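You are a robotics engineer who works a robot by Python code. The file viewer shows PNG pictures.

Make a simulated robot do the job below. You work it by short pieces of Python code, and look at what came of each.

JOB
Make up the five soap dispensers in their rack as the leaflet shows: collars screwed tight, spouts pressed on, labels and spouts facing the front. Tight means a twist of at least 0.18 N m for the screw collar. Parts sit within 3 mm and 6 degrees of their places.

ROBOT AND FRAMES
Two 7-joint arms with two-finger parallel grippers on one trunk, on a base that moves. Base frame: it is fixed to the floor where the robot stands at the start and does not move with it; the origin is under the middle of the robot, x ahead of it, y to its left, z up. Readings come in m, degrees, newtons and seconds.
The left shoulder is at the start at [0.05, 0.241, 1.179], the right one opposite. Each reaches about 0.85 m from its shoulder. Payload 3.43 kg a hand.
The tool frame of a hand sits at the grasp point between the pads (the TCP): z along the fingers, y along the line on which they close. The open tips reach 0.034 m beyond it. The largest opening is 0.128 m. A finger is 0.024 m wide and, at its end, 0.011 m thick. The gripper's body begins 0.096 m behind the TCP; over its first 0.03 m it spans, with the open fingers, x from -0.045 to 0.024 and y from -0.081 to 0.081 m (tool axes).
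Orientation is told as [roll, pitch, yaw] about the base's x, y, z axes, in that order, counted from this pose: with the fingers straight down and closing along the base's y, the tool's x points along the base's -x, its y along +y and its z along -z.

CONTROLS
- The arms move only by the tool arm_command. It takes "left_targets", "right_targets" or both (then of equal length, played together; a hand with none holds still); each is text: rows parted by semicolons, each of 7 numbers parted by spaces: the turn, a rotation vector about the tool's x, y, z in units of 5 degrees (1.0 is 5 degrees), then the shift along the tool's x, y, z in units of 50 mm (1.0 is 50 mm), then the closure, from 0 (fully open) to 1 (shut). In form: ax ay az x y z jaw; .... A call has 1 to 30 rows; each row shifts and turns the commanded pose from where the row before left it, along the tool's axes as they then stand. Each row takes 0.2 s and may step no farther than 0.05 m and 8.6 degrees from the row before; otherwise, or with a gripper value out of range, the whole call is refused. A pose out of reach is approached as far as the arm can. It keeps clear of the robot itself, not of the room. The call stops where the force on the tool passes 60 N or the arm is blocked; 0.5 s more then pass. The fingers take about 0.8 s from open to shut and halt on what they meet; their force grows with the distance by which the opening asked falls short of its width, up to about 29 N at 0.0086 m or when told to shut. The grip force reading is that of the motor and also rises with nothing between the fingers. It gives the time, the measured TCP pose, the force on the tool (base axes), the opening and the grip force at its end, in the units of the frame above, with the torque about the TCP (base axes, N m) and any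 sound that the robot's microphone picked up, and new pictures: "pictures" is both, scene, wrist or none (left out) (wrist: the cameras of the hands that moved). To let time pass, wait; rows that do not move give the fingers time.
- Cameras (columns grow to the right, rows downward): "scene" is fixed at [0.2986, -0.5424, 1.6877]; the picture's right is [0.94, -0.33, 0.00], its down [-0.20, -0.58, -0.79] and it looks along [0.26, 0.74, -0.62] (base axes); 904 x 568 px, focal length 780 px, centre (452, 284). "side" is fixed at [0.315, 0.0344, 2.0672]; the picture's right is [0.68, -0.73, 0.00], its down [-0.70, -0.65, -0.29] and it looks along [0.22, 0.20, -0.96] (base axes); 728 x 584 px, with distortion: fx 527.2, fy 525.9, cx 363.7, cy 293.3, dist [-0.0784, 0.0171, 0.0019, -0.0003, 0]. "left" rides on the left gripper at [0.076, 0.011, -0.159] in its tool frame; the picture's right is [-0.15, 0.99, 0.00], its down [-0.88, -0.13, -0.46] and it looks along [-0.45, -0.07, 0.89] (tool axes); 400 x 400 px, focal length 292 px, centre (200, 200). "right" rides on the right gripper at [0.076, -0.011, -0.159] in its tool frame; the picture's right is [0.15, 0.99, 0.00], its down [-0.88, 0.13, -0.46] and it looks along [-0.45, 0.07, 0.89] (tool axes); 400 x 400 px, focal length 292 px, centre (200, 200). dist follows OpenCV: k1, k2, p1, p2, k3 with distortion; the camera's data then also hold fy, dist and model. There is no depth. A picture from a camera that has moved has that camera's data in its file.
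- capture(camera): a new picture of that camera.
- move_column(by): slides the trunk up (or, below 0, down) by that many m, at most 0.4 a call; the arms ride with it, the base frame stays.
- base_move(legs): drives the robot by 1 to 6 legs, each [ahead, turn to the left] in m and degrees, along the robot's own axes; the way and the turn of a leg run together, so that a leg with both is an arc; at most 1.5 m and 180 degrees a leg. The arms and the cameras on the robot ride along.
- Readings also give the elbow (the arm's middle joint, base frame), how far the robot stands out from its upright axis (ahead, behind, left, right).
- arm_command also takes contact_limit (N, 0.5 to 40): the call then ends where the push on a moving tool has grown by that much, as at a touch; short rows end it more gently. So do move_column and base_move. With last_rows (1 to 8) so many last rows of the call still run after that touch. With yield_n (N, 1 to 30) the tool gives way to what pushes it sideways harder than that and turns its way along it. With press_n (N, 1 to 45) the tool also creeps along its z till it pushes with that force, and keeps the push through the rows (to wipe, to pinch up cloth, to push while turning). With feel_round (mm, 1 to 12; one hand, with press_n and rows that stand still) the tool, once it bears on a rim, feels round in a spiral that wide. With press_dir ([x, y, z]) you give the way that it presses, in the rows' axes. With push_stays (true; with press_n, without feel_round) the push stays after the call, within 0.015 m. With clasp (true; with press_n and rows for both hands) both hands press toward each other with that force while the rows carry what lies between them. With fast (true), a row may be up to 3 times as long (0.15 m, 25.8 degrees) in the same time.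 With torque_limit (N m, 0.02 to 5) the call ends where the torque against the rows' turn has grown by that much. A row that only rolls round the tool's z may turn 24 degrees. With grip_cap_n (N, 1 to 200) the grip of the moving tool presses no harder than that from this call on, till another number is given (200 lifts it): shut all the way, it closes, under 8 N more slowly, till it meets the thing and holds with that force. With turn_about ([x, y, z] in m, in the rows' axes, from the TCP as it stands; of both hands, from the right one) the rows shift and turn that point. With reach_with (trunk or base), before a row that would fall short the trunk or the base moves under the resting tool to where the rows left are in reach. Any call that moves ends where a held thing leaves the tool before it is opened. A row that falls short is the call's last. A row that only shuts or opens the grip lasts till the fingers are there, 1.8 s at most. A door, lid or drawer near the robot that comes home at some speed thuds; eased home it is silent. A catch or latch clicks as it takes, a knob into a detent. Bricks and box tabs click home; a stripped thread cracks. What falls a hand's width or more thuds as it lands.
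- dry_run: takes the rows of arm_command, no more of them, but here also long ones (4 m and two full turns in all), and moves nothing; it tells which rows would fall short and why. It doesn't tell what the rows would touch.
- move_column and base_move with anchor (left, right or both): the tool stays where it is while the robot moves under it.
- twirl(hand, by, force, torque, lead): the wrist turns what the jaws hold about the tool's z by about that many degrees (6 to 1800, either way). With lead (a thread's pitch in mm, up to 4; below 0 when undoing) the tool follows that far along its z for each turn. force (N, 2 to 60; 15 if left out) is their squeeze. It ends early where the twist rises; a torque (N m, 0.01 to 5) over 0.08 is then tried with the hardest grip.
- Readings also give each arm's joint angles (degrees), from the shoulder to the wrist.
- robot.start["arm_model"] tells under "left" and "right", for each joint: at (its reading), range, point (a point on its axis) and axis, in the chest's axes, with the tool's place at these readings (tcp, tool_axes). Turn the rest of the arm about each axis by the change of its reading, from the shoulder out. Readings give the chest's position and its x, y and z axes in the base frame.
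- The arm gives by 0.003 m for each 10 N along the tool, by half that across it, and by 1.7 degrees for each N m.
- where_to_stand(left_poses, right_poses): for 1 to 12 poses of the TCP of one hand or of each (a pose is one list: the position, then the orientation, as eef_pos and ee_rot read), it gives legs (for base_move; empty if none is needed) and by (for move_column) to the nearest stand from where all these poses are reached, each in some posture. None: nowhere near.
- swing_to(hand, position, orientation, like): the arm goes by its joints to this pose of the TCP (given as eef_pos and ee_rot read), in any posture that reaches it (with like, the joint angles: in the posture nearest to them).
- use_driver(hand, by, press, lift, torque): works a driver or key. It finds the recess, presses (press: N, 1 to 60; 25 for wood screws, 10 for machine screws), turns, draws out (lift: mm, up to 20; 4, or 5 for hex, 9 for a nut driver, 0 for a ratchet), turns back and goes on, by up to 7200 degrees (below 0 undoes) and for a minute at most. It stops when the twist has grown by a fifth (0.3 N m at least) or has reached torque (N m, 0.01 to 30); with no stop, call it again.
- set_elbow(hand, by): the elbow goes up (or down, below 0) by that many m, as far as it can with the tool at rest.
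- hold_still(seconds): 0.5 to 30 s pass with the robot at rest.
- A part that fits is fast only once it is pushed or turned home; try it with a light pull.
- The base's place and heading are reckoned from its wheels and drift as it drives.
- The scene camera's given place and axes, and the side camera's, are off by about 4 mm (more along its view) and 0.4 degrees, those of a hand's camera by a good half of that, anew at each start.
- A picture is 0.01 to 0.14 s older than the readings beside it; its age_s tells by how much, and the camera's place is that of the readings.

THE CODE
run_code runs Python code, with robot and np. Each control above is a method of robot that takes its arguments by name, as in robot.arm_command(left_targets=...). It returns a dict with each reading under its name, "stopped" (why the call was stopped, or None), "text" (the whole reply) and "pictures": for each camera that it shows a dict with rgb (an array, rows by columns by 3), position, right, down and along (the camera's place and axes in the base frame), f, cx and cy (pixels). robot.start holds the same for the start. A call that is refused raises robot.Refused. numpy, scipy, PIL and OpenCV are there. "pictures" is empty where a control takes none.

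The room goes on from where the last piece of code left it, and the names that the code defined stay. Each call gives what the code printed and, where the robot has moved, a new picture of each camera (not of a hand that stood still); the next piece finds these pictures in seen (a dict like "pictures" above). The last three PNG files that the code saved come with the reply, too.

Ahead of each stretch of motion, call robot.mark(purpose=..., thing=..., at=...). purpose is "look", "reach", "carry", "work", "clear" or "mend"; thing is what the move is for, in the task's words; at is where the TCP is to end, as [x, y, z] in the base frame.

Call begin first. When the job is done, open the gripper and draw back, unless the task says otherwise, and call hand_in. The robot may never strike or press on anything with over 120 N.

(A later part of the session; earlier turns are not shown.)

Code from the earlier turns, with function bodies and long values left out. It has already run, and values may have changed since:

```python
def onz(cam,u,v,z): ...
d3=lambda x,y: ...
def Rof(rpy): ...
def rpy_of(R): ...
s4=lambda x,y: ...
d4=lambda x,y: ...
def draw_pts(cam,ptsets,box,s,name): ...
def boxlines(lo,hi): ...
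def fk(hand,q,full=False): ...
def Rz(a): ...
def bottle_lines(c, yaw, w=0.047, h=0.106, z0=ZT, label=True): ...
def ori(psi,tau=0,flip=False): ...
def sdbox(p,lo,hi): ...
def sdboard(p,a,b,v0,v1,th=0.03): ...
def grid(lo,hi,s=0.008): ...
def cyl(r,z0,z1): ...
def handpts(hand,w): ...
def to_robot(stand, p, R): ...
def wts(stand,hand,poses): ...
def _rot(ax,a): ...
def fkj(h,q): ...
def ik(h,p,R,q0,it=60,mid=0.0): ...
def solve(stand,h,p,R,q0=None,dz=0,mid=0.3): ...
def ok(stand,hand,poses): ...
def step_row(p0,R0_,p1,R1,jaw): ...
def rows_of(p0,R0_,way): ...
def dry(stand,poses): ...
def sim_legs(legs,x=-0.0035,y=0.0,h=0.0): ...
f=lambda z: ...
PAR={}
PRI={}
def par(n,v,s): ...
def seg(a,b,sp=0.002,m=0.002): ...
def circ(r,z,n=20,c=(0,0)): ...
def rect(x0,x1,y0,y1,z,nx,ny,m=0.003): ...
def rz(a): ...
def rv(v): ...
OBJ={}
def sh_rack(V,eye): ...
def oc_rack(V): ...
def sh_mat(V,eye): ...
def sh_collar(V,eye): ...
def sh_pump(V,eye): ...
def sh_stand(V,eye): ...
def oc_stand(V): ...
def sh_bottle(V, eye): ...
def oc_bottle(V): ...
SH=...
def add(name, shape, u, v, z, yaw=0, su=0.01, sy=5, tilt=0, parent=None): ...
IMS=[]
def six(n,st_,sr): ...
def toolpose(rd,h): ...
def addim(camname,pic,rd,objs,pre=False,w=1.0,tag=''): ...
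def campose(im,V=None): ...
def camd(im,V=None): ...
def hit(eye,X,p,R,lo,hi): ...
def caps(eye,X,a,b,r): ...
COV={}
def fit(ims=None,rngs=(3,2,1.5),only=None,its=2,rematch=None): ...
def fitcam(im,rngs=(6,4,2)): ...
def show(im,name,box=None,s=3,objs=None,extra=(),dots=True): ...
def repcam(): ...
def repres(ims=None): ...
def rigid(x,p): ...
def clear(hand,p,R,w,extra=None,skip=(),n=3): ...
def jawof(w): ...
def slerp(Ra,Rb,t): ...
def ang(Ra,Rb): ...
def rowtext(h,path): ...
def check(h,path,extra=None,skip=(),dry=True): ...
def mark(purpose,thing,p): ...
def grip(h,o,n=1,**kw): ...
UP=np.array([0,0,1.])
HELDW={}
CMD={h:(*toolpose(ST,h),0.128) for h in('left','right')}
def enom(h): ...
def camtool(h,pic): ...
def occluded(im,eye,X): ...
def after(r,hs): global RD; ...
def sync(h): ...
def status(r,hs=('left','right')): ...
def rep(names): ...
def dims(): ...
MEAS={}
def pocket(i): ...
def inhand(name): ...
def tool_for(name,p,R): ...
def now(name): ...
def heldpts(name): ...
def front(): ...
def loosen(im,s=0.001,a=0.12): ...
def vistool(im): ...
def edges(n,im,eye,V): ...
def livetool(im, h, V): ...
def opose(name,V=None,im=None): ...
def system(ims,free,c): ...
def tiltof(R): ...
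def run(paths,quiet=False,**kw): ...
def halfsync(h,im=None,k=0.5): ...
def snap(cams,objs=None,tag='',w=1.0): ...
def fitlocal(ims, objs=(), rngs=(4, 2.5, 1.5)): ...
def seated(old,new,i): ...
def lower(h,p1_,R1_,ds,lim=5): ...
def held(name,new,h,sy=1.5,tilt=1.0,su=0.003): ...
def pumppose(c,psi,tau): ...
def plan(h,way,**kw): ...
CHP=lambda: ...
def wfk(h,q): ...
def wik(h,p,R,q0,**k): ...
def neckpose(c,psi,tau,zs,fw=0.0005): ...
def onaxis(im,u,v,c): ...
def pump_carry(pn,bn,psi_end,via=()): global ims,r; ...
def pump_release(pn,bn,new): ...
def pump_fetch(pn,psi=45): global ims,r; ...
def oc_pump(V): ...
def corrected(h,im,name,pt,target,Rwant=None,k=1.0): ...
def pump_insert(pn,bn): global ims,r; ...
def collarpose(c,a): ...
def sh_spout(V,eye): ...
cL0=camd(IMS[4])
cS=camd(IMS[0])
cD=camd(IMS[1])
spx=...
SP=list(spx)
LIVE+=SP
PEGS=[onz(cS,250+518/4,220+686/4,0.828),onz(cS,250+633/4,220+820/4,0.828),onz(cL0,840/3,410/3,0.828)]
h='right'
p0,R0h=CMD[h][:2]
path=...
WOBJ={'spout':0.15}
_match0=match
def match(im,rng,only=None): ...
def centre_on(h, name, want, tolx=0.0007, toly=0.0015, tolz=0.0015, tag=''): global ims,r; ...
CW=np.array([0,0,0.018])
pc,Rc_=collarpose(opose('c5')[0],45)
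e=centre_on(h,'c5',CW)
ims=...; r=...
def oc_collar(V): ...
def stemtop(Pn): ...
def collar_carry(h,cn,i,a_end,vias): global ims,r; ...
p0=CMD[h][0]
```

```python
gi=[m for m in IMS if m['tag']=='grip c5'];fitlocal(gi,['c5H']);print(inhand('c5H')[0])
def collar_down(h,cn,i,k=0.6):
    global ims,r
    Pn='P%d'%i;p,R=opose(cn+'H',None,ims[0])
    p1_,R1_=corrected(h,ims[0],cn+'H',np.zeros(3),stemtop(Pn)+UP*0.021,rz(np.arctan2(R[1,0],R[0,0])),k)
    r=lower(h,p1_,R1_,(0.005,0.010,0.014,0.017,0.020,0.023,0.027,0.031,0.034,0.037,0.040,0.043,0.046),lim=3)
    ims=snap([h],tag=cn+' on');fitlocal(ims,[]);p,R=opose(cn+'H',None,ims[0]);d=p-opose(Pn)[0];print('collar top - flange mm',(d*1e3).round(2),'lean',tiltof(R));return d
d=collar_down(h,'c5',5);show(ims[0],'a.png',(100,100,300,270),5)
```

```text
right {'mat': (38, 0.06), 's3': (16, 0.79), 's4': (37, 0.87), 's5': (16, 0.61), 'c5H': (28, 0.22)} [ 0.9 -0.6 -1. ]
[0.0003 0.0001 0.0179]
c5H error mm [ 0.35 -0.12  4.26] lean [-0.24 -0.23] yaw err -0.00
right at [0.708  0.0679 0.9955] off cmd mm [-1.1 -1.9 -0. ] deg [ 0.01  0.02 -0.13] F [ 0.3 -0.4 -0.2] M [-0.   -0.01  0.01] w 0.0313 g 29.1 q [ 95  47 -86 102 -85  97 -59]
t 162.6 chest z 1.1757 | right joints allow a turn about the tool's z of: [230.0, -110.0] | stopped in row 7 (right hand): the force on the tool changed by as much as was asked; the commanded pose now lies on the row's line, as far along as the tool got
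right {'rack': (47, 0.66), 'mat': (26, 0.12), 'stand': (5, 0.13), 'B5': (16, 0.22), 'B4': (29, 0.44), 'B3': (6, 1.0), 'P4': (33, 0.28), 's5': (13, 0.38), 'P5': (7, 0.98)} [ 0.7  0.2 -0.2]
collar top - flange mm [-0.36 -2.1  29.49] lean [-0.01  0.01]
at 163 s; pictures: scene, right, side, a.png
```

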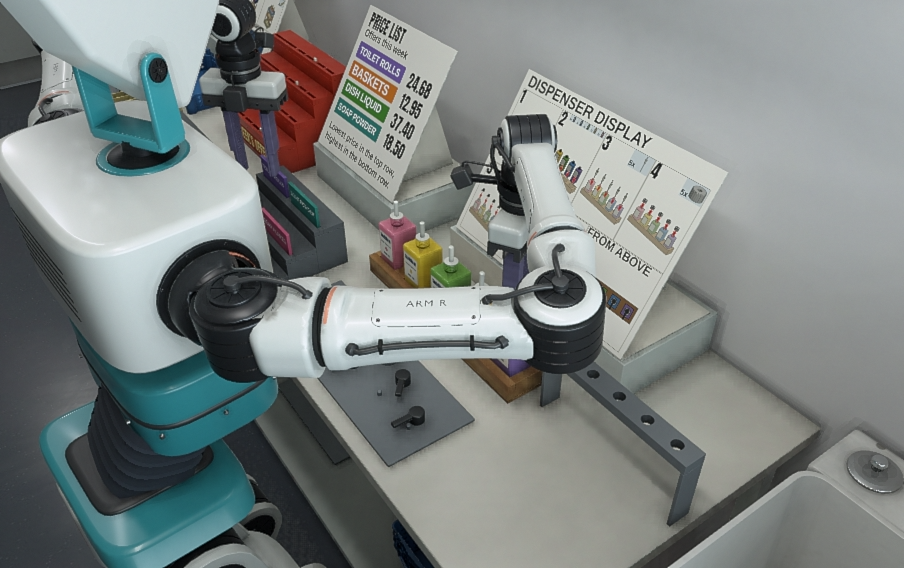

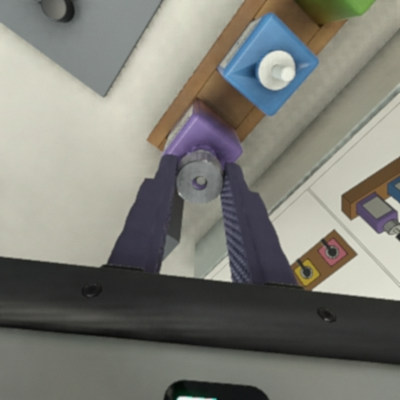

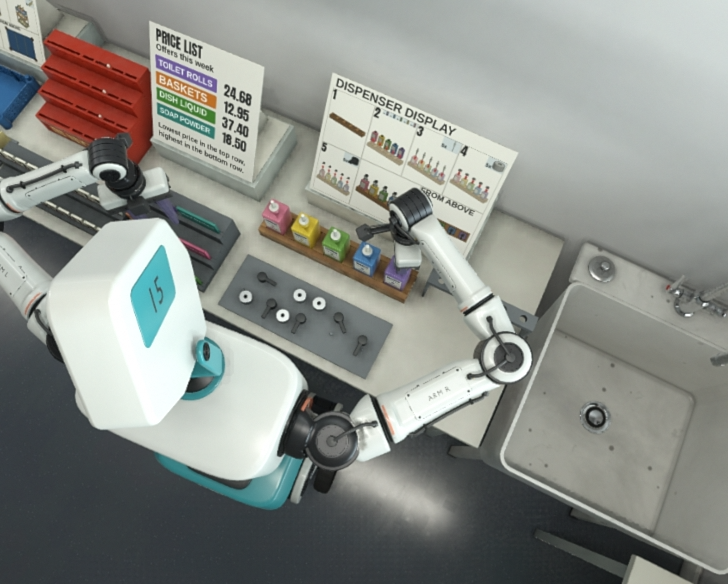

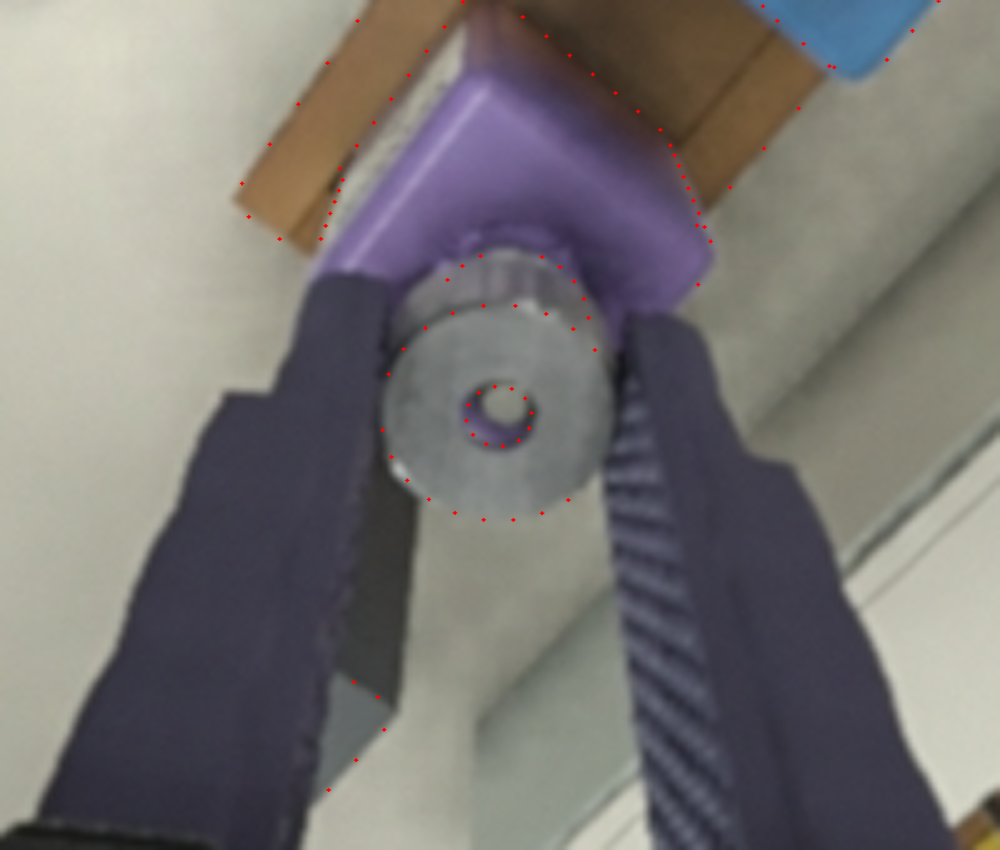

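```python
def collar_thread(h,cn,i,up=0.0305,k=1.0):
    global ims,r
    Pn='P%d'%i;p,R=opose(cn+'H',None,ims[0])
    p1_,R1_=corrected(h,ims[0],cn+'H',np.zeros(3),opose(Pn)[0]+UP*up,None,k)
    r=lower(h,p1_,R1_,(0.0,0.0015,0.003,0.005,0.008,0.011,0.014,0.017,0.020,0.023,0.026,0.029),lim=3)
    ims=snap([h],tag=cn+' on');fitlocal(ims,[]);p,R=opose(cn+'H',None,ims[0]);d=p-opose(Pn)[0];print('collar top - flange mm',(d*1e3).round(2),'lean',tiltof(R));return d
mark('mend','collar',CMD[h][0]-UP*0.02)
d=collar_thread(h,'c5',5);show(ims[0],'a.png',(100,100,300,270),5)
```

```text
c5H error mm [-0.36 -2.1  -1.01] lean [-0.01  0.01] yaw err -0.00
right at [0.7084 0.0697 0.9818] off cmd mm [-1.1 -2.2  0.4] deg [ 0.11 -0.04 -0.08] F [0.4 0.5 0.5] M [-0.04  0.02  0.01] w 0.0313 g 28.8 q [ 93  47 -87 102 -86  95 -59]
t 165.2 chest z 1.1756 | right joints allow a turn about the tool's z of: [230.0, -110.0] | stopped in row 10 (right hand): the force on the tool changed by as much as was asked; the commanded pose now lies on the row's line, as far along as the tool got
right {'rack': (45, 0.56), 'mat': (24, 0.12), 'stand': (3, 0.21), 'B5': (14, 0.44), 'B4': (29, 0.32), 'B3': (8, 1.0), 'P4': (33, 0.37), 's5': (14, 0.5), 'P5': (10, 0.36)} [ 1.4 -0.4 -0.8]
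collar top - flange mm [-0.1   0.93 16.02] lean [-0.04 -0.12]
at 165 s; pictures: scene, right, side, a.png
```

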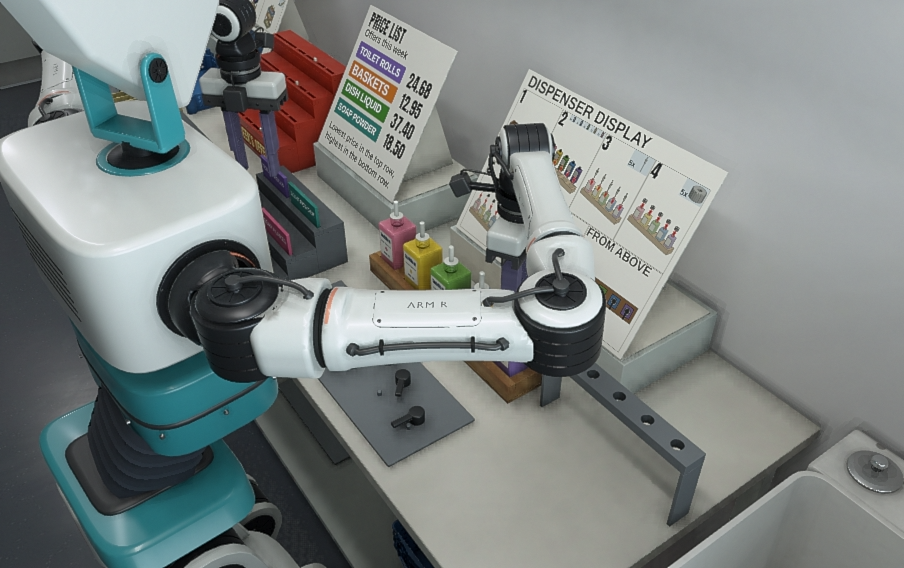

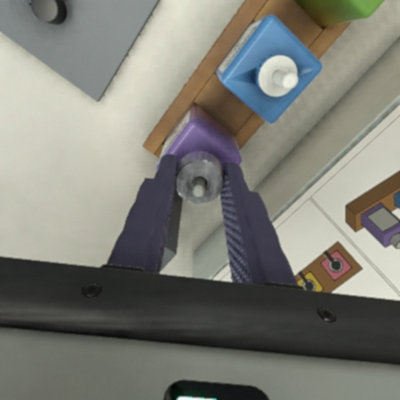

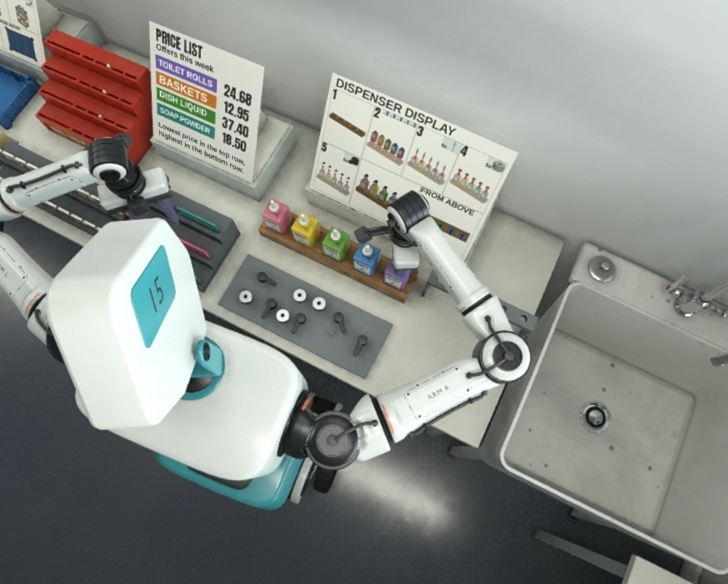

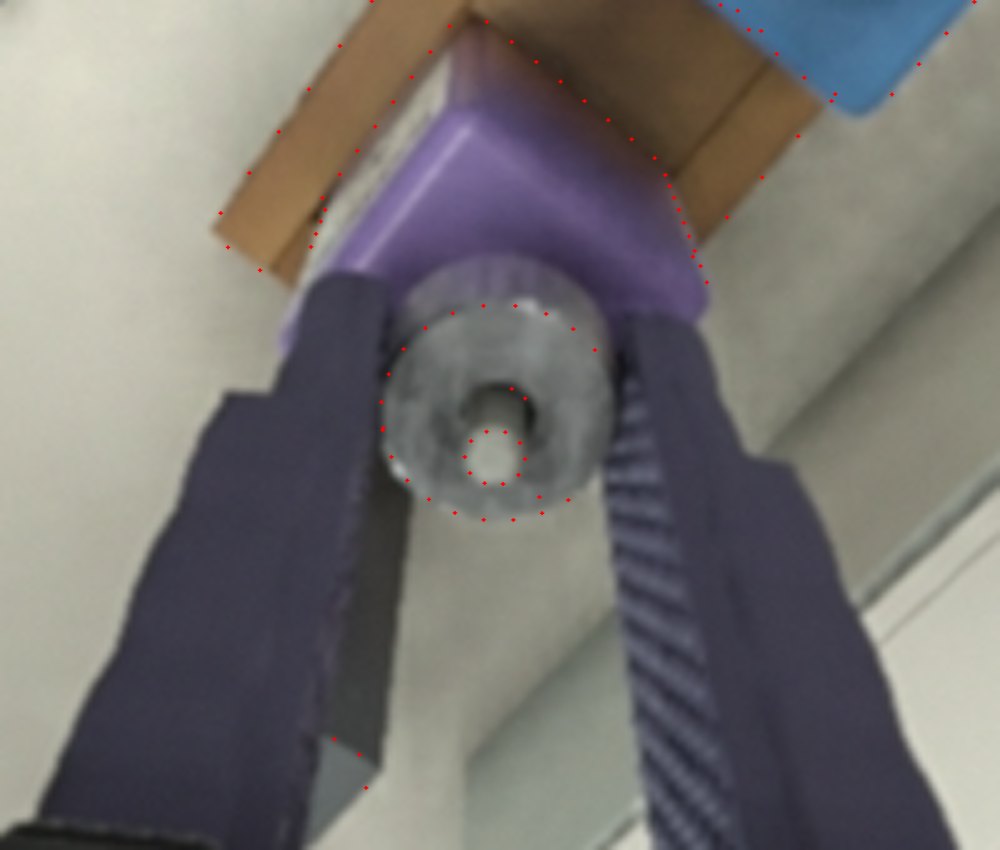

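```python
def roll(h,deg,o=None,dz=0.0,**kw):
    n=int(np.ceil(abs(deg)/23.5));p,R,o0=CMD[h];o=o0 if o is None else o
    return run({h:[(p+R[:,2]*dz*(k+1)/n,R@Rz(deg*(k+1)/n),o) for k in range(n)]},**kw)
mark('work','collar',CMD[h][0]-UP*0.012)
z0=MEAS[h][0][2]
r=roll(h,211,press_n=4,torque_limit=0.15);print(r['text'])
ims=snap([h],tag='c5 turn1');fitlocal(ims,[]);p,R=opose('c5H',None,ims[0]);print((p-opose('P5')[0])*1e3,tiltof(R),MEAS[h][0][2]-z0);show(ims[0],'a.png',(60,20,340,270),4)
```

```text
right at [0.7103 0.0707 0.9795] off cmd mm [ 0.8 -1.2 -1.9] deg [ 0.07  0.25 -0.37] F [0.2 0.3 0.2] M [-0.01 -0.01 -0.01] w 0.0313 g 28.9 q [ 92  47 -85 102 -87  96 152]
t 167.8 chest z 1.1757 | right joints allow a turn about the tool's z of: [20.0, -320.0]
clock: 167.8
left_eef_pos: [0.3624, 0.7027, 1.0389]
left_ee_rot: [0.2, 0.0, -119.0]
left_wrist_force: [0.0, -0.9, 0.2]
left_ft_torque: [0.02, -0.02, 0.0]
left_grip_width: 0.0463
left_gripper_force: 0.1
left_joint angles: [108.6, 72.1, -89.8, 125.4, 105.2, -101.0, -86.0]
left_elbow: [0.1061, 0.8455, 1.2114]
right_eef_pos: [0.6659, 0.2623, 0.9801]
right_ee_rot: [0.5, 0.1, 104.6]
right_wrist_force: [0.1, 0.3, 0.2]
right_ft_torque: [-0.01, -0.01, -0.01]
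right_grip_width: 0.0313
right_gripper_force: 28.9
right_joint angles: [91.9, 46.9, -85.2, 101.9, -87.1, 96.1, 152.5]
right_elbow: [0.5817, -0.0207, 1.1823]
right joints allow a turn about the tool's z of: [20.0, -320.0]
trunk travel left (down, up): [-0.346, 0.055]
robot x, y, heading: [0.1568, 0.2961, 22.0]
stands out: [0.53, 0.28, 0.592, 0.518]
chest position: [0.1545, 0.2963, 1.1757]
chest axes: [[0.928, 0.3727, 0.0], [-0.3727, 0.928, -0.0001], [0.0, 0.0001, 1.0]]
stops so far: 1
right {'rack': (24, 0.15), 'mat': (38, 0.2), 'stand': (12, 0.19), 'c3': (18, 0.23), 'B5': (24, 0.34), 'B4': (4, 1.32), 'P4': (9, 0.53), 's3': (30, 0.44), 's4': (43, 0.43), 's5': (42, 0.57), 'P5': (4, 1.07)} [ 0.6  0.5 -0.2]
[ 0.1999 -0.1194 13.3506] [0.39 0.28] -0.0023540598963167625
at 168 s; pictures: scene, right, side, a.png
```

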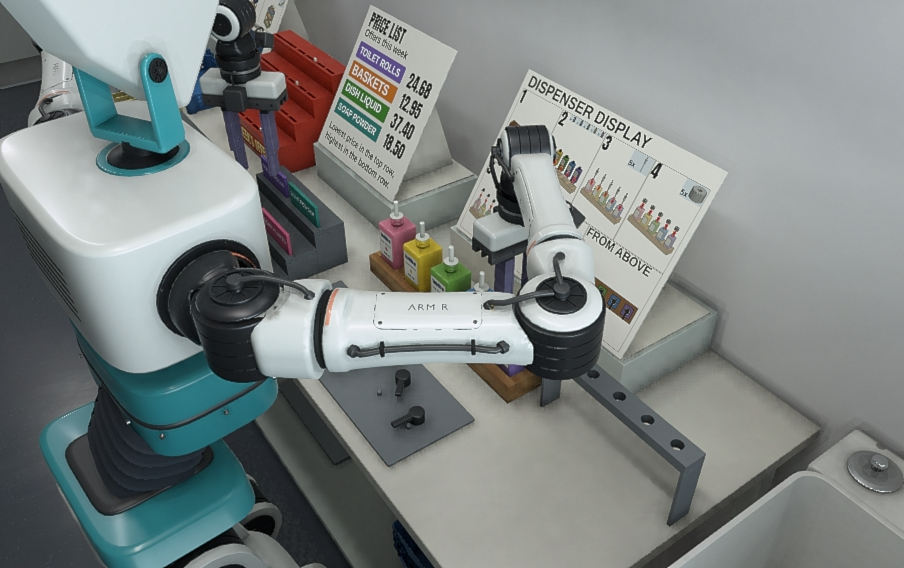

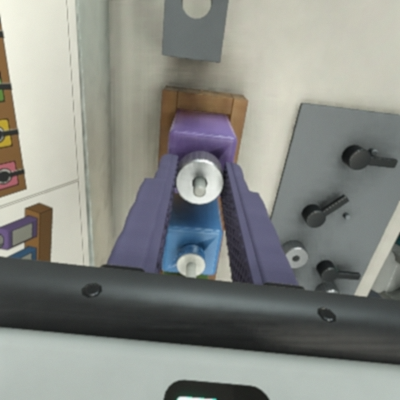

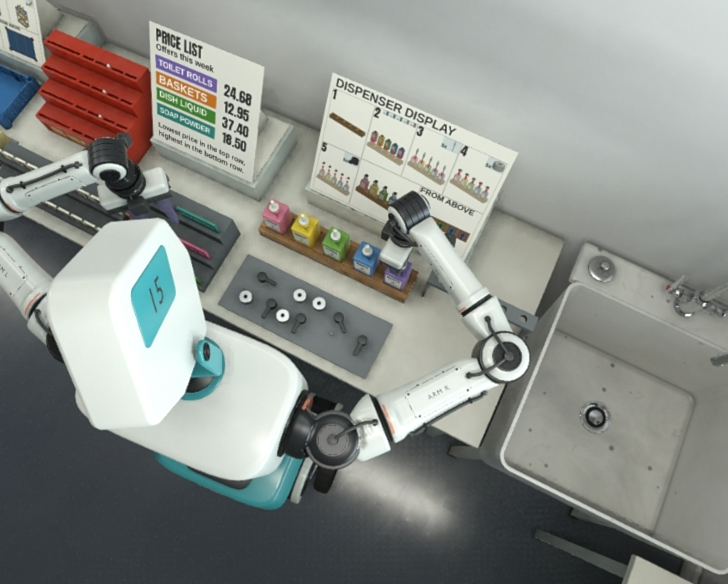

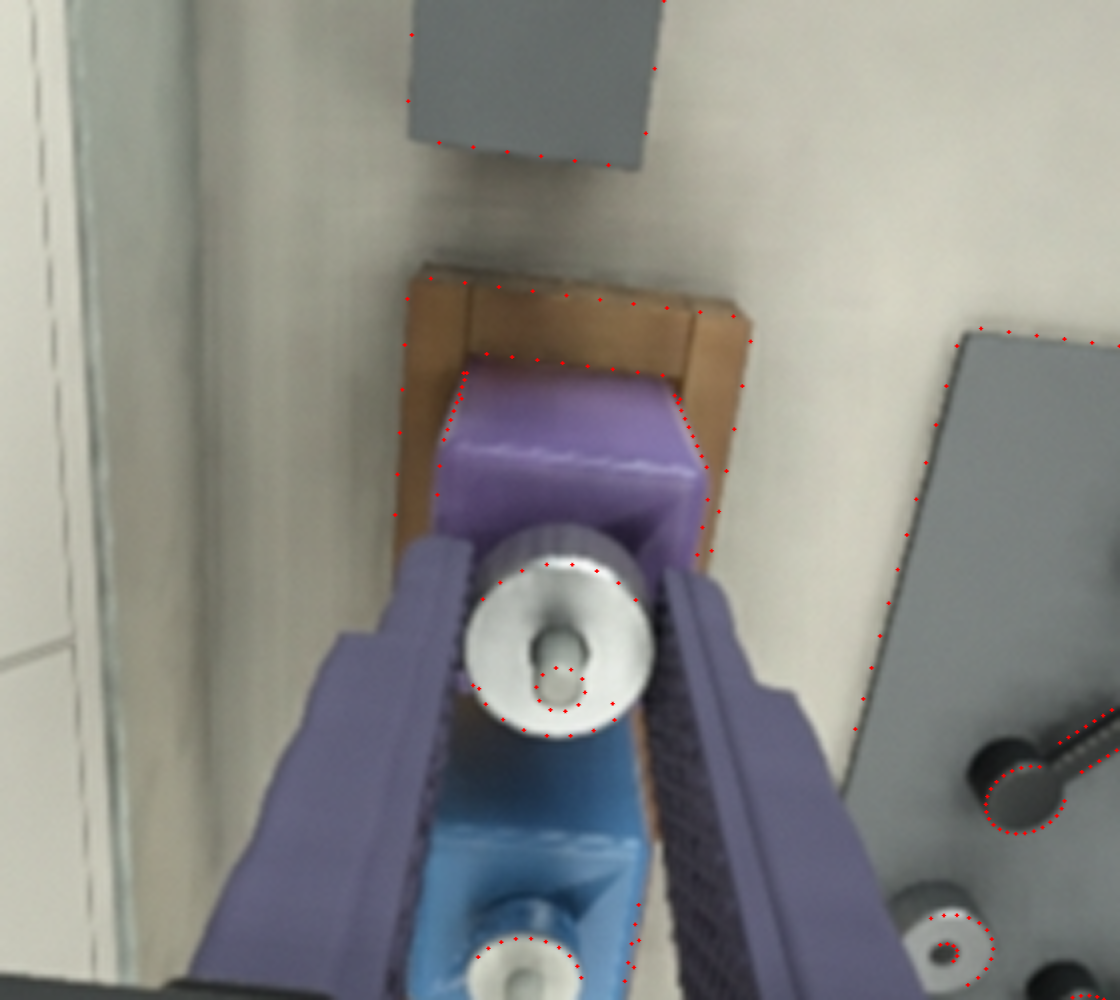

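```python
def twirl(h,by,torque=0.26,lead=4,force=15):
    r=robot.twirl(hand=h,by=by,force=force,torque=torque,lead=lead);after(r,[h]);CMD[h]=(*MEAS[h],r[h+'_grip_width']);status(r,[h]);return r
r=twirl(h,1200)
LIVE.remove('c5H');HELDW[h]=0
ims=snap([h,'scene','side'],tag='c5 done');fitlocal(ims,['B5']);rep(['B5']);show(ims[0],'a.png',(60,20,340,270),4);show(ims[2],'c.png',(240,170,450,310),5)
```

```text
right at [0.7089 0.0705 0.9735] off cmd mm [0. 0. 0.] deg [0. 0. 0.] F [ 0.3 -0.2  0.3] M [ 0.    0.   -0.01] w 0.0486 g 0.1 q [  72   43  -60  103 -100  110  152]
t 226.1 chest z 1.1761 | fingers rolled: 900.0 | strokes: 6
right {'rack': (37, 0.15), 'mat': (33, 0.2), 'stand': (11, 0.13), 'B5': (27, 0.29), 'B4': (28, 0.49), 'P4': (7, 0.51), 's3': (18, 0.49), 's4': (43, 0.54), 's5': (39, 0.45), 'P5': (6, 0.77)} [ 0.1 -0.2  0.2]
scene {} 
side {'B5': (18, 0.33)} 
B5        [0.7083 0.0696 0.9466] yaw 180.3 sd mm [0.29, 0.34, 0.0]
at 226 s; pictures: scene, right, side, a.png, c.png
```

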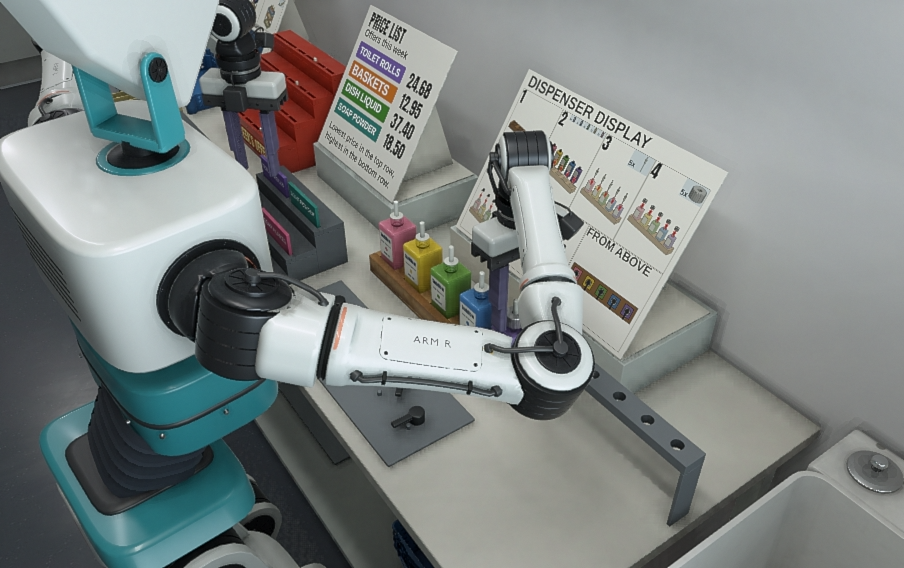

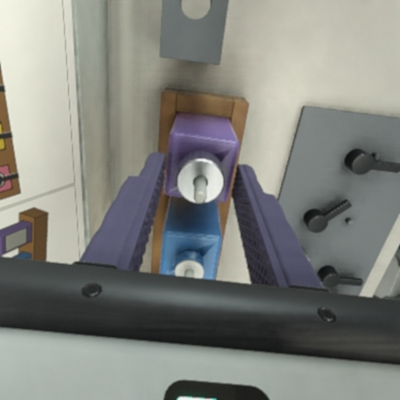

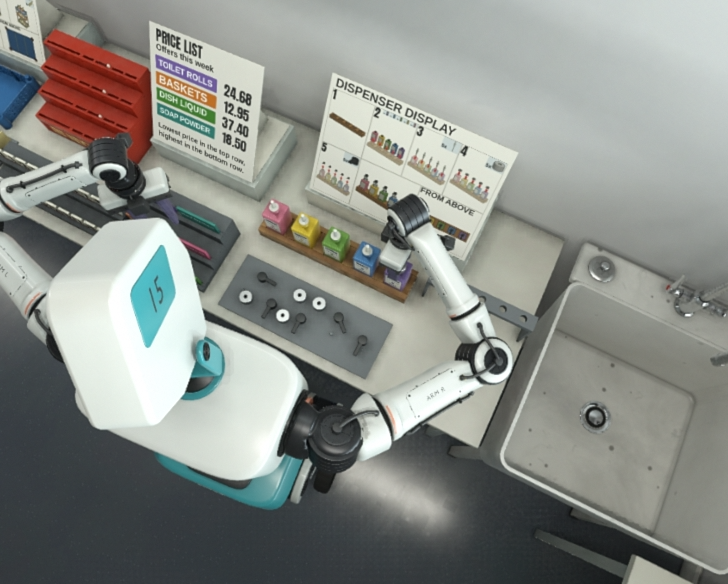

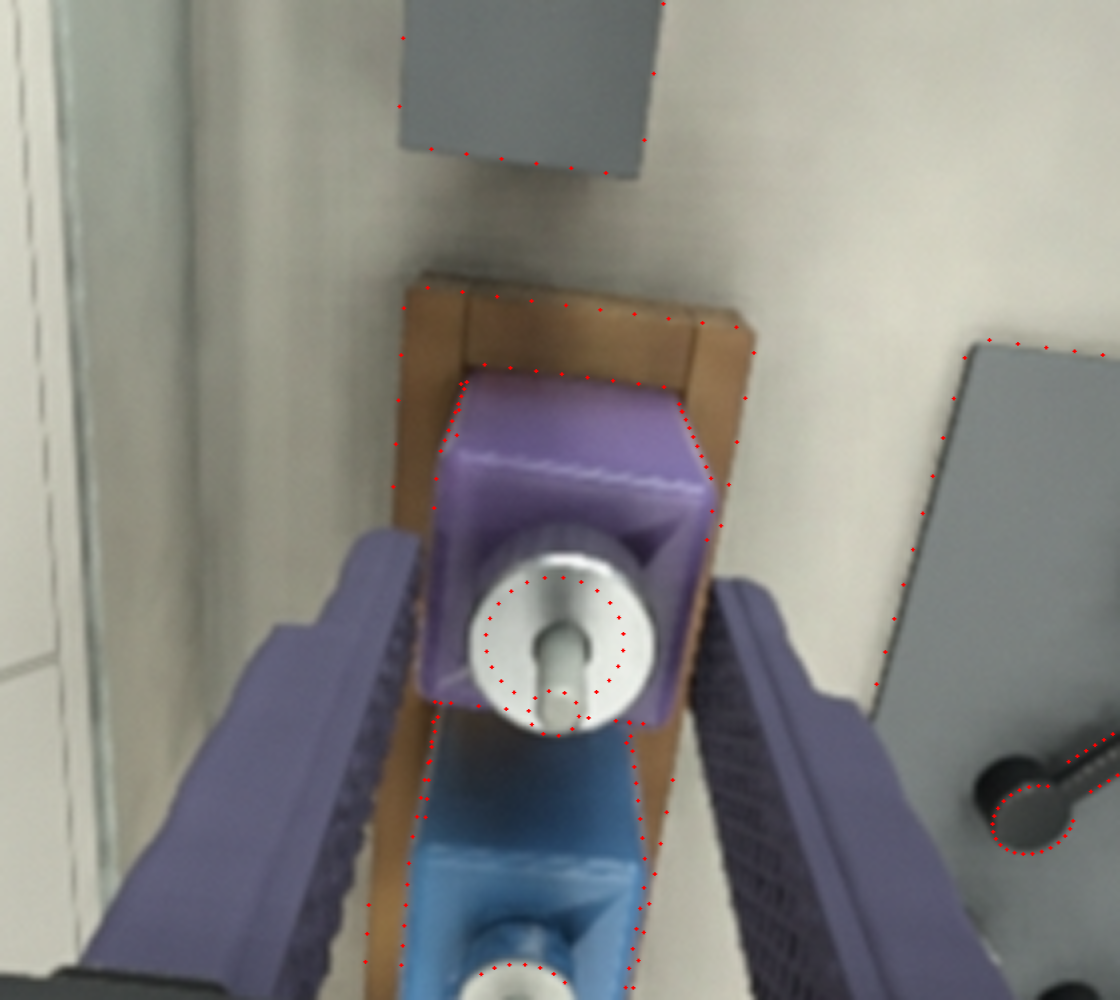

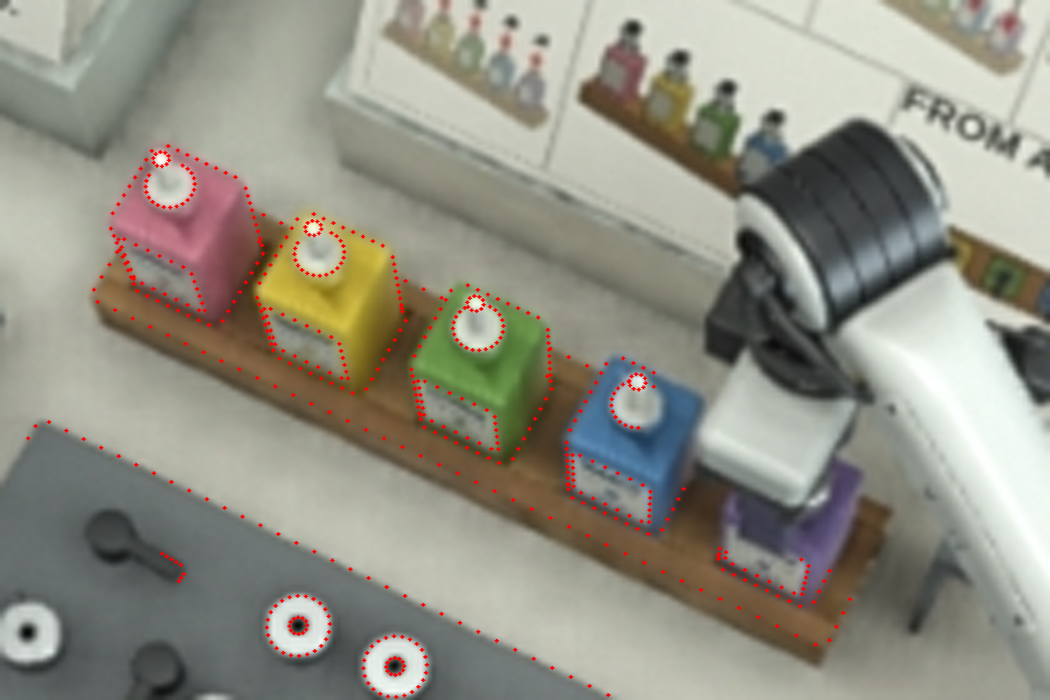

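```python
def sh_stem(V,eye): return [(*circ(V['sR'],V['sH'],14),1)]
SH['stem']=(sh_stem,lambda V:[((-.0045,-.0045,0),(.0045,.0045,V['sH']-0.006))],['sR','sH'])
def capped(i,z):
    # the pump shows only its stem now; collar as a thing of its own
    c=opose('P%d'%i)[0];LIVE.remove('P%d'%i)
    add('S%d'%i,'stem',c[0],c[1],['zb','floor','dT'],su=0.001,sy=0);add('K%d'%i,'collar',c[0],c[1],c[2]+z,su=0.003,sy=0);LIVE.extend(['S%d'%i,'K%d'%i])
def tie(a,b):
    # b shares a's axis
    OBJ[b]['axis']=a
_opose1=opose
def opose(name,V=None,im=None):
    p,R=_opose1(name,V,im);a=OBJ[name].get('axis')
    if a:V=V or PAR;p=np.array([V[a+'.u'],V[a+'.v'],p[2]])
    return p,R
def collar_height(h,i,cams=None):
    global ims
    K,Sn='K%d'%i,'S%d'%i
    if not OBJ[K].get('axis'):OBJ[K]['axis']=Sn;OBJ[K]['ps']=OBJ[K]['ps']+[Sn+'.u',Sn+'.v']
    PRI[K+'.z']=(PAR[K+'.z'],0.01)
    ims=snap(cams or [h],tag=K);fitlocal(ims,[K,Sn,'B%d'%i]);z=opose(K)[0][2]-opose(Sn)[0][2];print('collar top above flange mm %.2f +- %.2f'%(z*1e3,COV[K+'.z']*1e3));return z
capped(5,0.005);collar_height(h,5)
r=twirl(h,400,lead=3.3);print([l for l in r['text'].split('\n') if not l.startswith(('left','right_'))])
collar_height(h,5);rep(['B5']);show(ims[0],'a.png',(100,100,300,270),5)
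```

```text
right {'rack': (39, 0.21), 'mat': (33, 0.21), 'stand': (11, 0.08), 'B5': (28, 0.18), 'B4': (28, 0.51), 'P4': (7, 0.63), 's3': (18, 0.47), 's4': (43, 0.49), 's5': (40, 0.57), 'S5': (8, 0.87), 'K5': (24, 0.24)} [ 0.  -0.3  0.2]
collar top above flange mm 3.63 +- 0.72
right at [0.7085 0.0693 0.971 ] off cmd mm [0. 0. 0.] deg [0. 0. 0.] F [-0.1 -0.1 -0.1] M [ 0.02  0.   -0.02] w 0.0486 g 0.0 q [ 76  45 -66 103 -97 106 -35]
t 259.0 chest z 1.1761 | fingers rolled: 209.0 | strokes: 4 | stopped: the twist at the wrist rose to the torque asked for
['clock: 259.0', 'trunk travel left (down, up): [-0.347, 0.054]', 'robot x, y, heading: [0.1568, 0.2961, 22.0]', 'stands out: [0.524, 0.28, 0.592, 0.519]', 'chest position: [0.1545, 0.2962, 1.1761]', 'chest axes: [[0.928, 0.3726, 0.0], [-0.3726, 0.928, 0.0], [0.0, 0.0, 1.0]]', 'stops so far: 1', 'fingers rolled: 209.0', 'strokes: 4', 'stopped: the twist at the wrist rose to the torque asked for']
right {'rack': (37, 0.25), 'mat': (26, 0.12), 'stand': (8, 0.06), 'B5': (31, 0.19), 'B4': (26, 0.51), 'P4': (34, 0.55), 's4': (22, 0.51), 's5': (22, 0.58), 'S5': (14, 0.44), 'K5': (21, 0.39)} [-0.1 -0.7 -0.3]
collar top above flange mm 3.24 +- 0.67
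B5        [0.7082 0.0706 0.9466] yaw 180.8 sd mm [0.22, 0.36, 0.0]
at 259 s; pictures: scene, right, side, a.png
```

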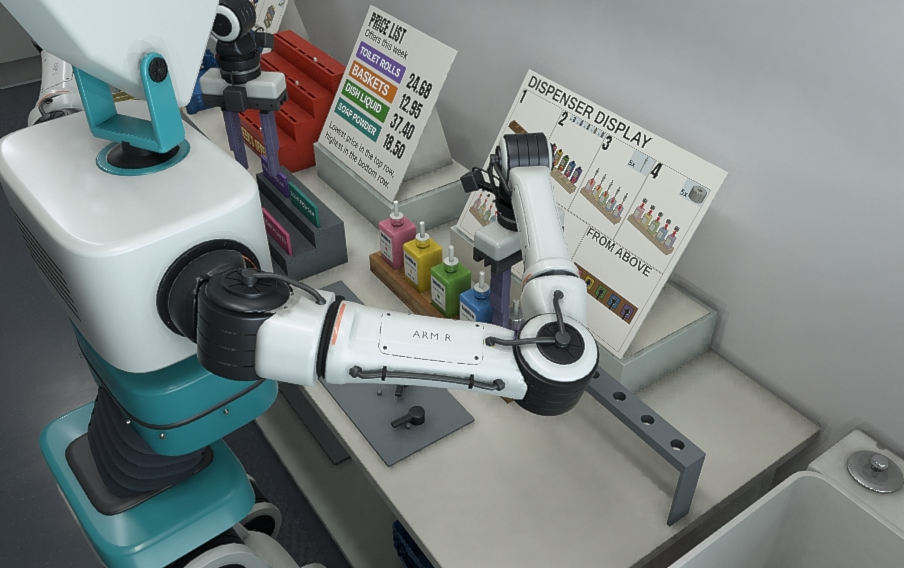

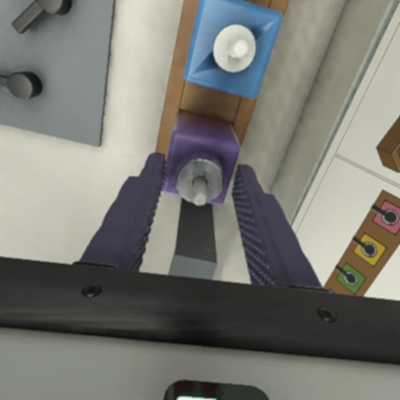

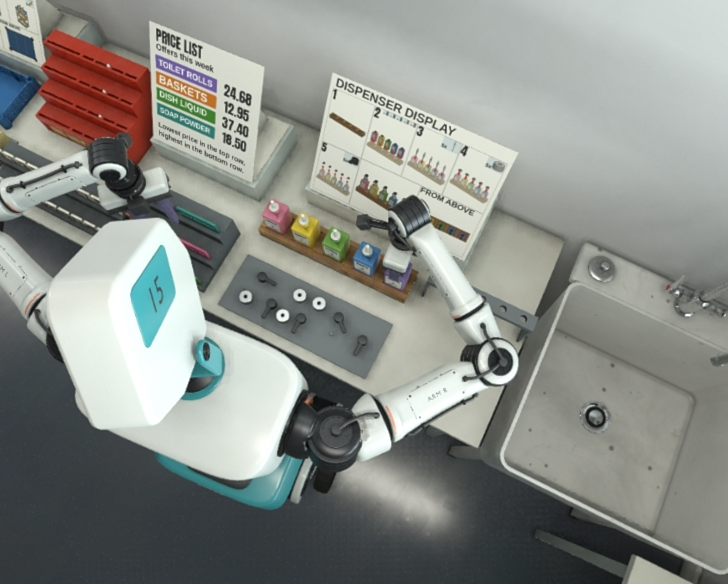

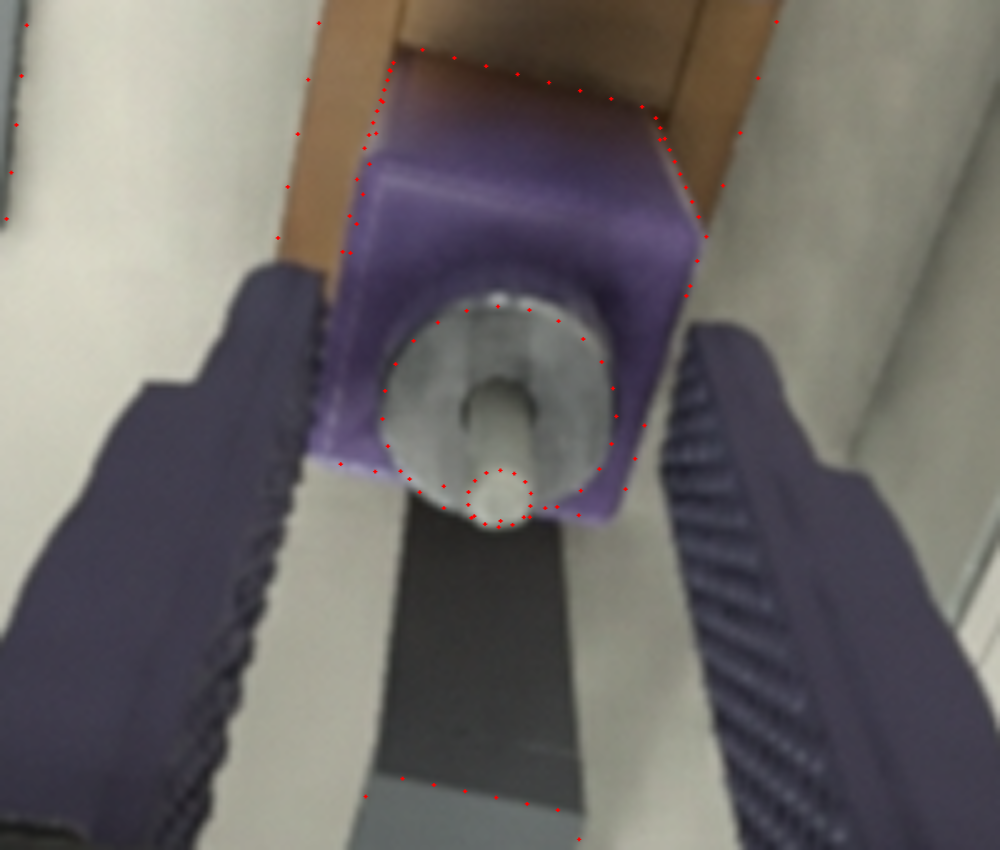

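```python
_clear1=clear
def sdcyl(x,r,z0,z1):
    q=np.stack([np.linalg.norm(x[:,:2],axis=1)-r,np.abs(x[:,2]-(z0+z1)/2)-(z1-z0)/2],1);return np.linalg.norm(np.maximum(q,0),axis=1)+np.minimum(q.max(1),0)
def clear(hand,p,R,w,extra=None,skip=(),n=3):
    r=_clear1(hand,p,R,w,extra,tuple(skip)+('stems',),n=20)
    q=handpts(hand,w)@R.T+p
    if extra is not None:q=np.vstack([q,extra@R.T+p])
    for o in LIVE:
        s=OBJ[o]['shape']
        if o in skip or OBJ[o]['parent'] or s not in('collar','spout','pump','stem'):continue
        c,Ro=opose(o);x=(q-c)@Ro
        d={'collar':lambda:sdcyl(x,0.0157,-0.0205,0),'spout':lambda:np.minimum(sdcyl(x,0.0118,-0.021,0),sdbox(x,(0,-.005,-.012),(.043,.005,0))),
           'pump':lambda:np.minimum(sdcyl(x,0.004,0,0.027),sdcyl(x,0.0118,-0.002,0)),'stem':lambda:sdcyl(x,0.004,0,0.027)}[s]()
        r.append((round(float(d.min()),4),o))
    r.append((round(float(min(sdcyl(q-g_,0.003,-0.01,0.002).min() for g_ in PEGS)),4),'stud'))
    return sorted(r)[:n]
TOPH={}
rec=[m for m in IMS if m['tag'] in('c5 over','K5','c5 done','pre c5') and m['cam']!='scene']
fitlocal(rec,['P4','B4','P3','B3','P2','B2','P1','B1']);rep(['P4','B4','P3','B3','P2','P1'])
def collar_fetch(h,cn,a,vias):
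    global ims,r
    pc,Rc_=collarpose(opose(cn)[0],a);p0,R0h=CMD[h][:2]
    way=[(np.array(x,float),slerp(R0h,Rc_,f),0.045) for x,f in vias]+[(pc+UP*0.055,Rc_,0.045),(pc+UP*0.02,Rc_,None),(pc,Rc_,None)]
    path=plan(h,way,blend=[0.02]+[0.05]*(len(vias)-1)+[0.03,0.0])
    if not check(h,path):return False
    mark('reach','collar',pc);r=run({h:path})
    if r['stopped']:return False
    e=centre_on(h,cn,CW,tolx=0.0008,toly=0.002,tolz=0.002)
    if e is None:return False
    r=grip(h,0.018);held(cn,cn+'H',h,sy=0,tilt=0.2);HELDW[h]=0.031
    # height in the hand from the picture taken before the fingers shut
    PAR[cn+'H.z']=MEAS[h][0][2]-(CW[2]+e[2]);PRI[cn+'H.z']=(PAR[cn+'H.z'],0.0004)
    ims=snap([h],tag='grip '+cn);fitlocal(ims,[cn+'H']);print('in hand',inhand(cn+'H')[0])
    return 0.029<r[h+'_grip_width']<0.033
def collar_carry(h,cn,i,a_end,vias):
    global ims,r
    Pn='P%d'%i;p0,R0h=CMD[h][:2];t,Q=inhand(cn+'H');tR=ori(a_end,0,True);tp=opose(Pn)[0]+UP*0.035-tR@t
    a0=np.degrees(np.arctan2(R0h[1,0],R0h[0,0]));da=(a_end-a0+180)%360-180
    way=[(np.array(x,float),Rz(da*f)@R0h,None) for x,f in vias]+[(tp+UP*0.04,tR,None),(tp+UP*0.018,tR,None),(tp,tR,None)]
    path=plan(h,way,blend=[0.02]+[0.05]*(len(vias)-1)+[0.02,0.0])
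    if not check(h,path):return False
    mark('carry','collar',tp-UP*0.02);r=run({h:path})
    ims=snap([h],tag=cn+' over');fitlocal(ims,['B%d'%i])
    p,R=opose(cn+'H',None,ims[0]);print('hole - flange mm',((p-opose(Pn)[0])*1e3).round(2),'lean',tiltof(R));return not r['stopped']
p0=CMD[h][0];mark('clear','collar',p0+UP*0.055)
if collar_fetch(h,'c3',120,[(p0+UP*0.06,0.1),((0.61,0.17,1.02),0.8)]):
    p0=CMD[h][0]
    if collar_carry(h,'c3',4,215,[(p0+UP*0.05,0.05),((0.63,0.18,1.035),0.6)]):
        show(ims[0],'a.png',(100,80,300,270),5,extra=[stemtop('P4')+circ(0.0038,0,12)[0]])
```

```text
right {'mat': (48, 0.08), 'c3': (8, 0.55), 'c5': (36, 0.18), 's3': (21, 0.69), 's4': (39, 0.63), 's5': (17, 0.76)} [-0.  -1.2 -0.4]
side {'B1': (56, 0.23), 'B2': (57, 0.19), 'B4': (56, 0.21), 'B3': (58, 0.18), 'P1': (29, 0.1), 'P2': (29, 0.12), 'P3': (31, 0.13), 'P4': (31, 0.17)} 
right {'rack': (42, 0.57), 'mat': (27, 0.07), 'stand': (3, 0.12), 'B5': (19, 0.52), 'B4': (25, 0.35), 'B3': (9, 0.41), 'P4': (32, 0.12), 's5': (15, 0.36), 'P5': (12, 0.23)} [ 0.3 -0.3  0.8]
side {'B1': (56, 0.23), 'B2': (57, 0.21), 'B4': (45, 0.18), 'B3': (49, 0.2), 'P1': (29, 0.1), 'P2': (29, 0.11), 'P3': (31, 0.12), 'P4': (15, 0.16)} 
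right {'rack': (37, 0.13), 'mat': (33, 0.19), 'stand': (11, 0.2), 'B5': (28, 0.51), 'B4': (30, 0.5), 'P4': (7, 0.15), 's3': (18, 0.54), 's4': (43, 0.54), 's5': (40, 0.46), 'P5': (6, 0.63)} [ 0.1 -0.1  0.4]
side {'B1': (55, 0.22), 'B2': (57, 0.19), 'B4': (44, 0.22), 'B3': (58, 0.2), 'P1': (29, 0.11), 'P2': (29, 0.12), 'P3': (31, 0.13), 'P4': (23, 0.14)} 
right {'rack': (37, 0.18), 'mat': (33, 0.15), 'stand': (11, 0.1), 'B5': (25, 0.5), 'B4': (30, 0.65), 'P4': (9, 0.65), 's3': (27, 0.38), 's4': (43, 0.43), 's5': (40, 0.67), 'S5': (9, 0.46), 'K5': (24, 0.62)} [-0.  -0.7  0.6]
right {'rack': (37, 0.26), 'mat': (26, 0.11), 'stand': (8, 0.06), 'B5': (30, 0.3), 'B4': (26, 0.14), 'P4': (34, 0.37), 's4': (21, 0.53), 's5': (23, 0.57), 'S5': (14, 0.29), 'K5': (21, 0.34)} [ 0.  -0.5  0.1]
P4        [0.7075 0.1499 0.9486] yaw 0.0 sd mm [0.12, 0.13, 0.0] 
B4        [0.7077 0.1507 0.9466] yaw 180.2 sd mm [0.11, 0.14, 0.0] 
P3        [0.7081 0.2328 0.9486] yaw -0.0 sd mm [0.27, 0.26, 0.0] 
B3        [0.708  0.2334 0.9466] yaw 180.6 sd mm [0.23, 0.26, 0.0] 
P2        [0.7079 0.3166 0.9486] yaw 0.0 sd mm [0.28, 0.26, 0.0] 
P1        [0.7069 0.3965 0.9486] yaw 0.0 sd mm [0.28, 0.27, 0.0] 
right 11 rows; nearest: [(0.0068, 'c3', 9), (0.0068, 'table', 10), (0.0087, 'K5', 0), (0.0136, 'B5', 0)]
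every row is in reach
right at [0.5688 0.2124 0.8607] off cmd mm [-1.2  1.3 -0.2] deg [-0.21 -0.16  0.26] F [ 0.6 -0.5  2. ] M [-0.05  0.05  0.04] w 0.0448 g 0.1 q [  79   27  -94  119 -103   87  -22]
t 261.5 chest z 1.173 | right joints allow a turn about the tool's z of: [200.0, -150.0]
right {'rack': (16, 0.21), 'mat': (28, 0.14), 'c2': (36, 0.3), 'c3': (36, 0.31), 'c4': (28, 0.65), 'B3': (6, 0.17), 's1': (4, 0.92), 's3': (35, 0.81)} [ 1.  -0.3  0.4]
offset in tool mm [-1.68 -0.74 -0.54] lean [ 0.2  -0.22]
right {'rack': (17, 0.27), 'mat': (29, 0.07), 'c2': (36, 0.25), 'c3': (36, 0.25), 'c4': (28, 0.66), 'B3': (7, 0.19), 's3': (35, 0.82)} [-0.  -0.1  1.3]
offset in tool mm [ 0.36 -0.5   0.44] lean [ 0.21 -0.17]
right at [0.5704 0.2115 0.8624] off cmd mm [0.2 2.2 1. ] deg [-0.17 -0.21  0.36] F [-0.5  0.1  0.2] M [ 0.02 -0.01 -0.01] w 0.0311 g 29.4 q [  79   27  -94  119 -103   87  -22]
t 262.9 chest z 1.173 | right joints allow a turn about the tool's z of: [200.0, -150.0]
right {'rack': (19, 0.22), 'mat': (28, 0.08), 'c2': (36, 0.29), 'c4': (28, 0.59), 'B3': (7, 0.15), 's3': (34, 0.87), 's4': (5, 0.99), 'c3H': (30, 0.39)} [ 0.  -0.1  1.2]
in hand [0.0005 0.0001 0.0184]
right 16 rows; nearest: [(0.0114, 'P4', 15), (0.0199, 'c2', 0), (0.0213, 's4', 0), (0.0214, 'B4', 15)]
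every row is in reach
right at [0.7058 0.1494 1.003 ] off cmd mm [-2.1 -0.7  1. ] deg [-0.48 -0.37 -0.08] F [ 0.2 -0.7  0.4] M [-0.02 -0.01  0.01] w 0.0311 g 29.0 q [  93   34  -83   98  -87   98 -145]
t 266.5 chest z 1.177 | right joints allow a turn about the tool's z of: [320.0, -20.0]
right {'rack': (90, 0.85), 'mat': (32, 0.1), 'stand': (6, 0.07), 'c2': (36, 0.36), 'B1': (5, 0.32), 'B2': (11, 0.17), 'B5': (52, 0.58), 'B4': (33, 0.36), 'B3': (13, 0.42), 'P2': (10, 0.66), 'P3': (4, 0.5), 'P4': (5, 1.37), 's3': (11, 0.55), 's4': (22, 0.43), 'S5': (14, 0.24), 'K5': (24, 0.48)} [0.2 0.5 0.3]
hole - flange mm [-1.71  0.02 36.08] lean [-0.28  0.63]
at 266 s; pictures: scene, right, side, a.png
```

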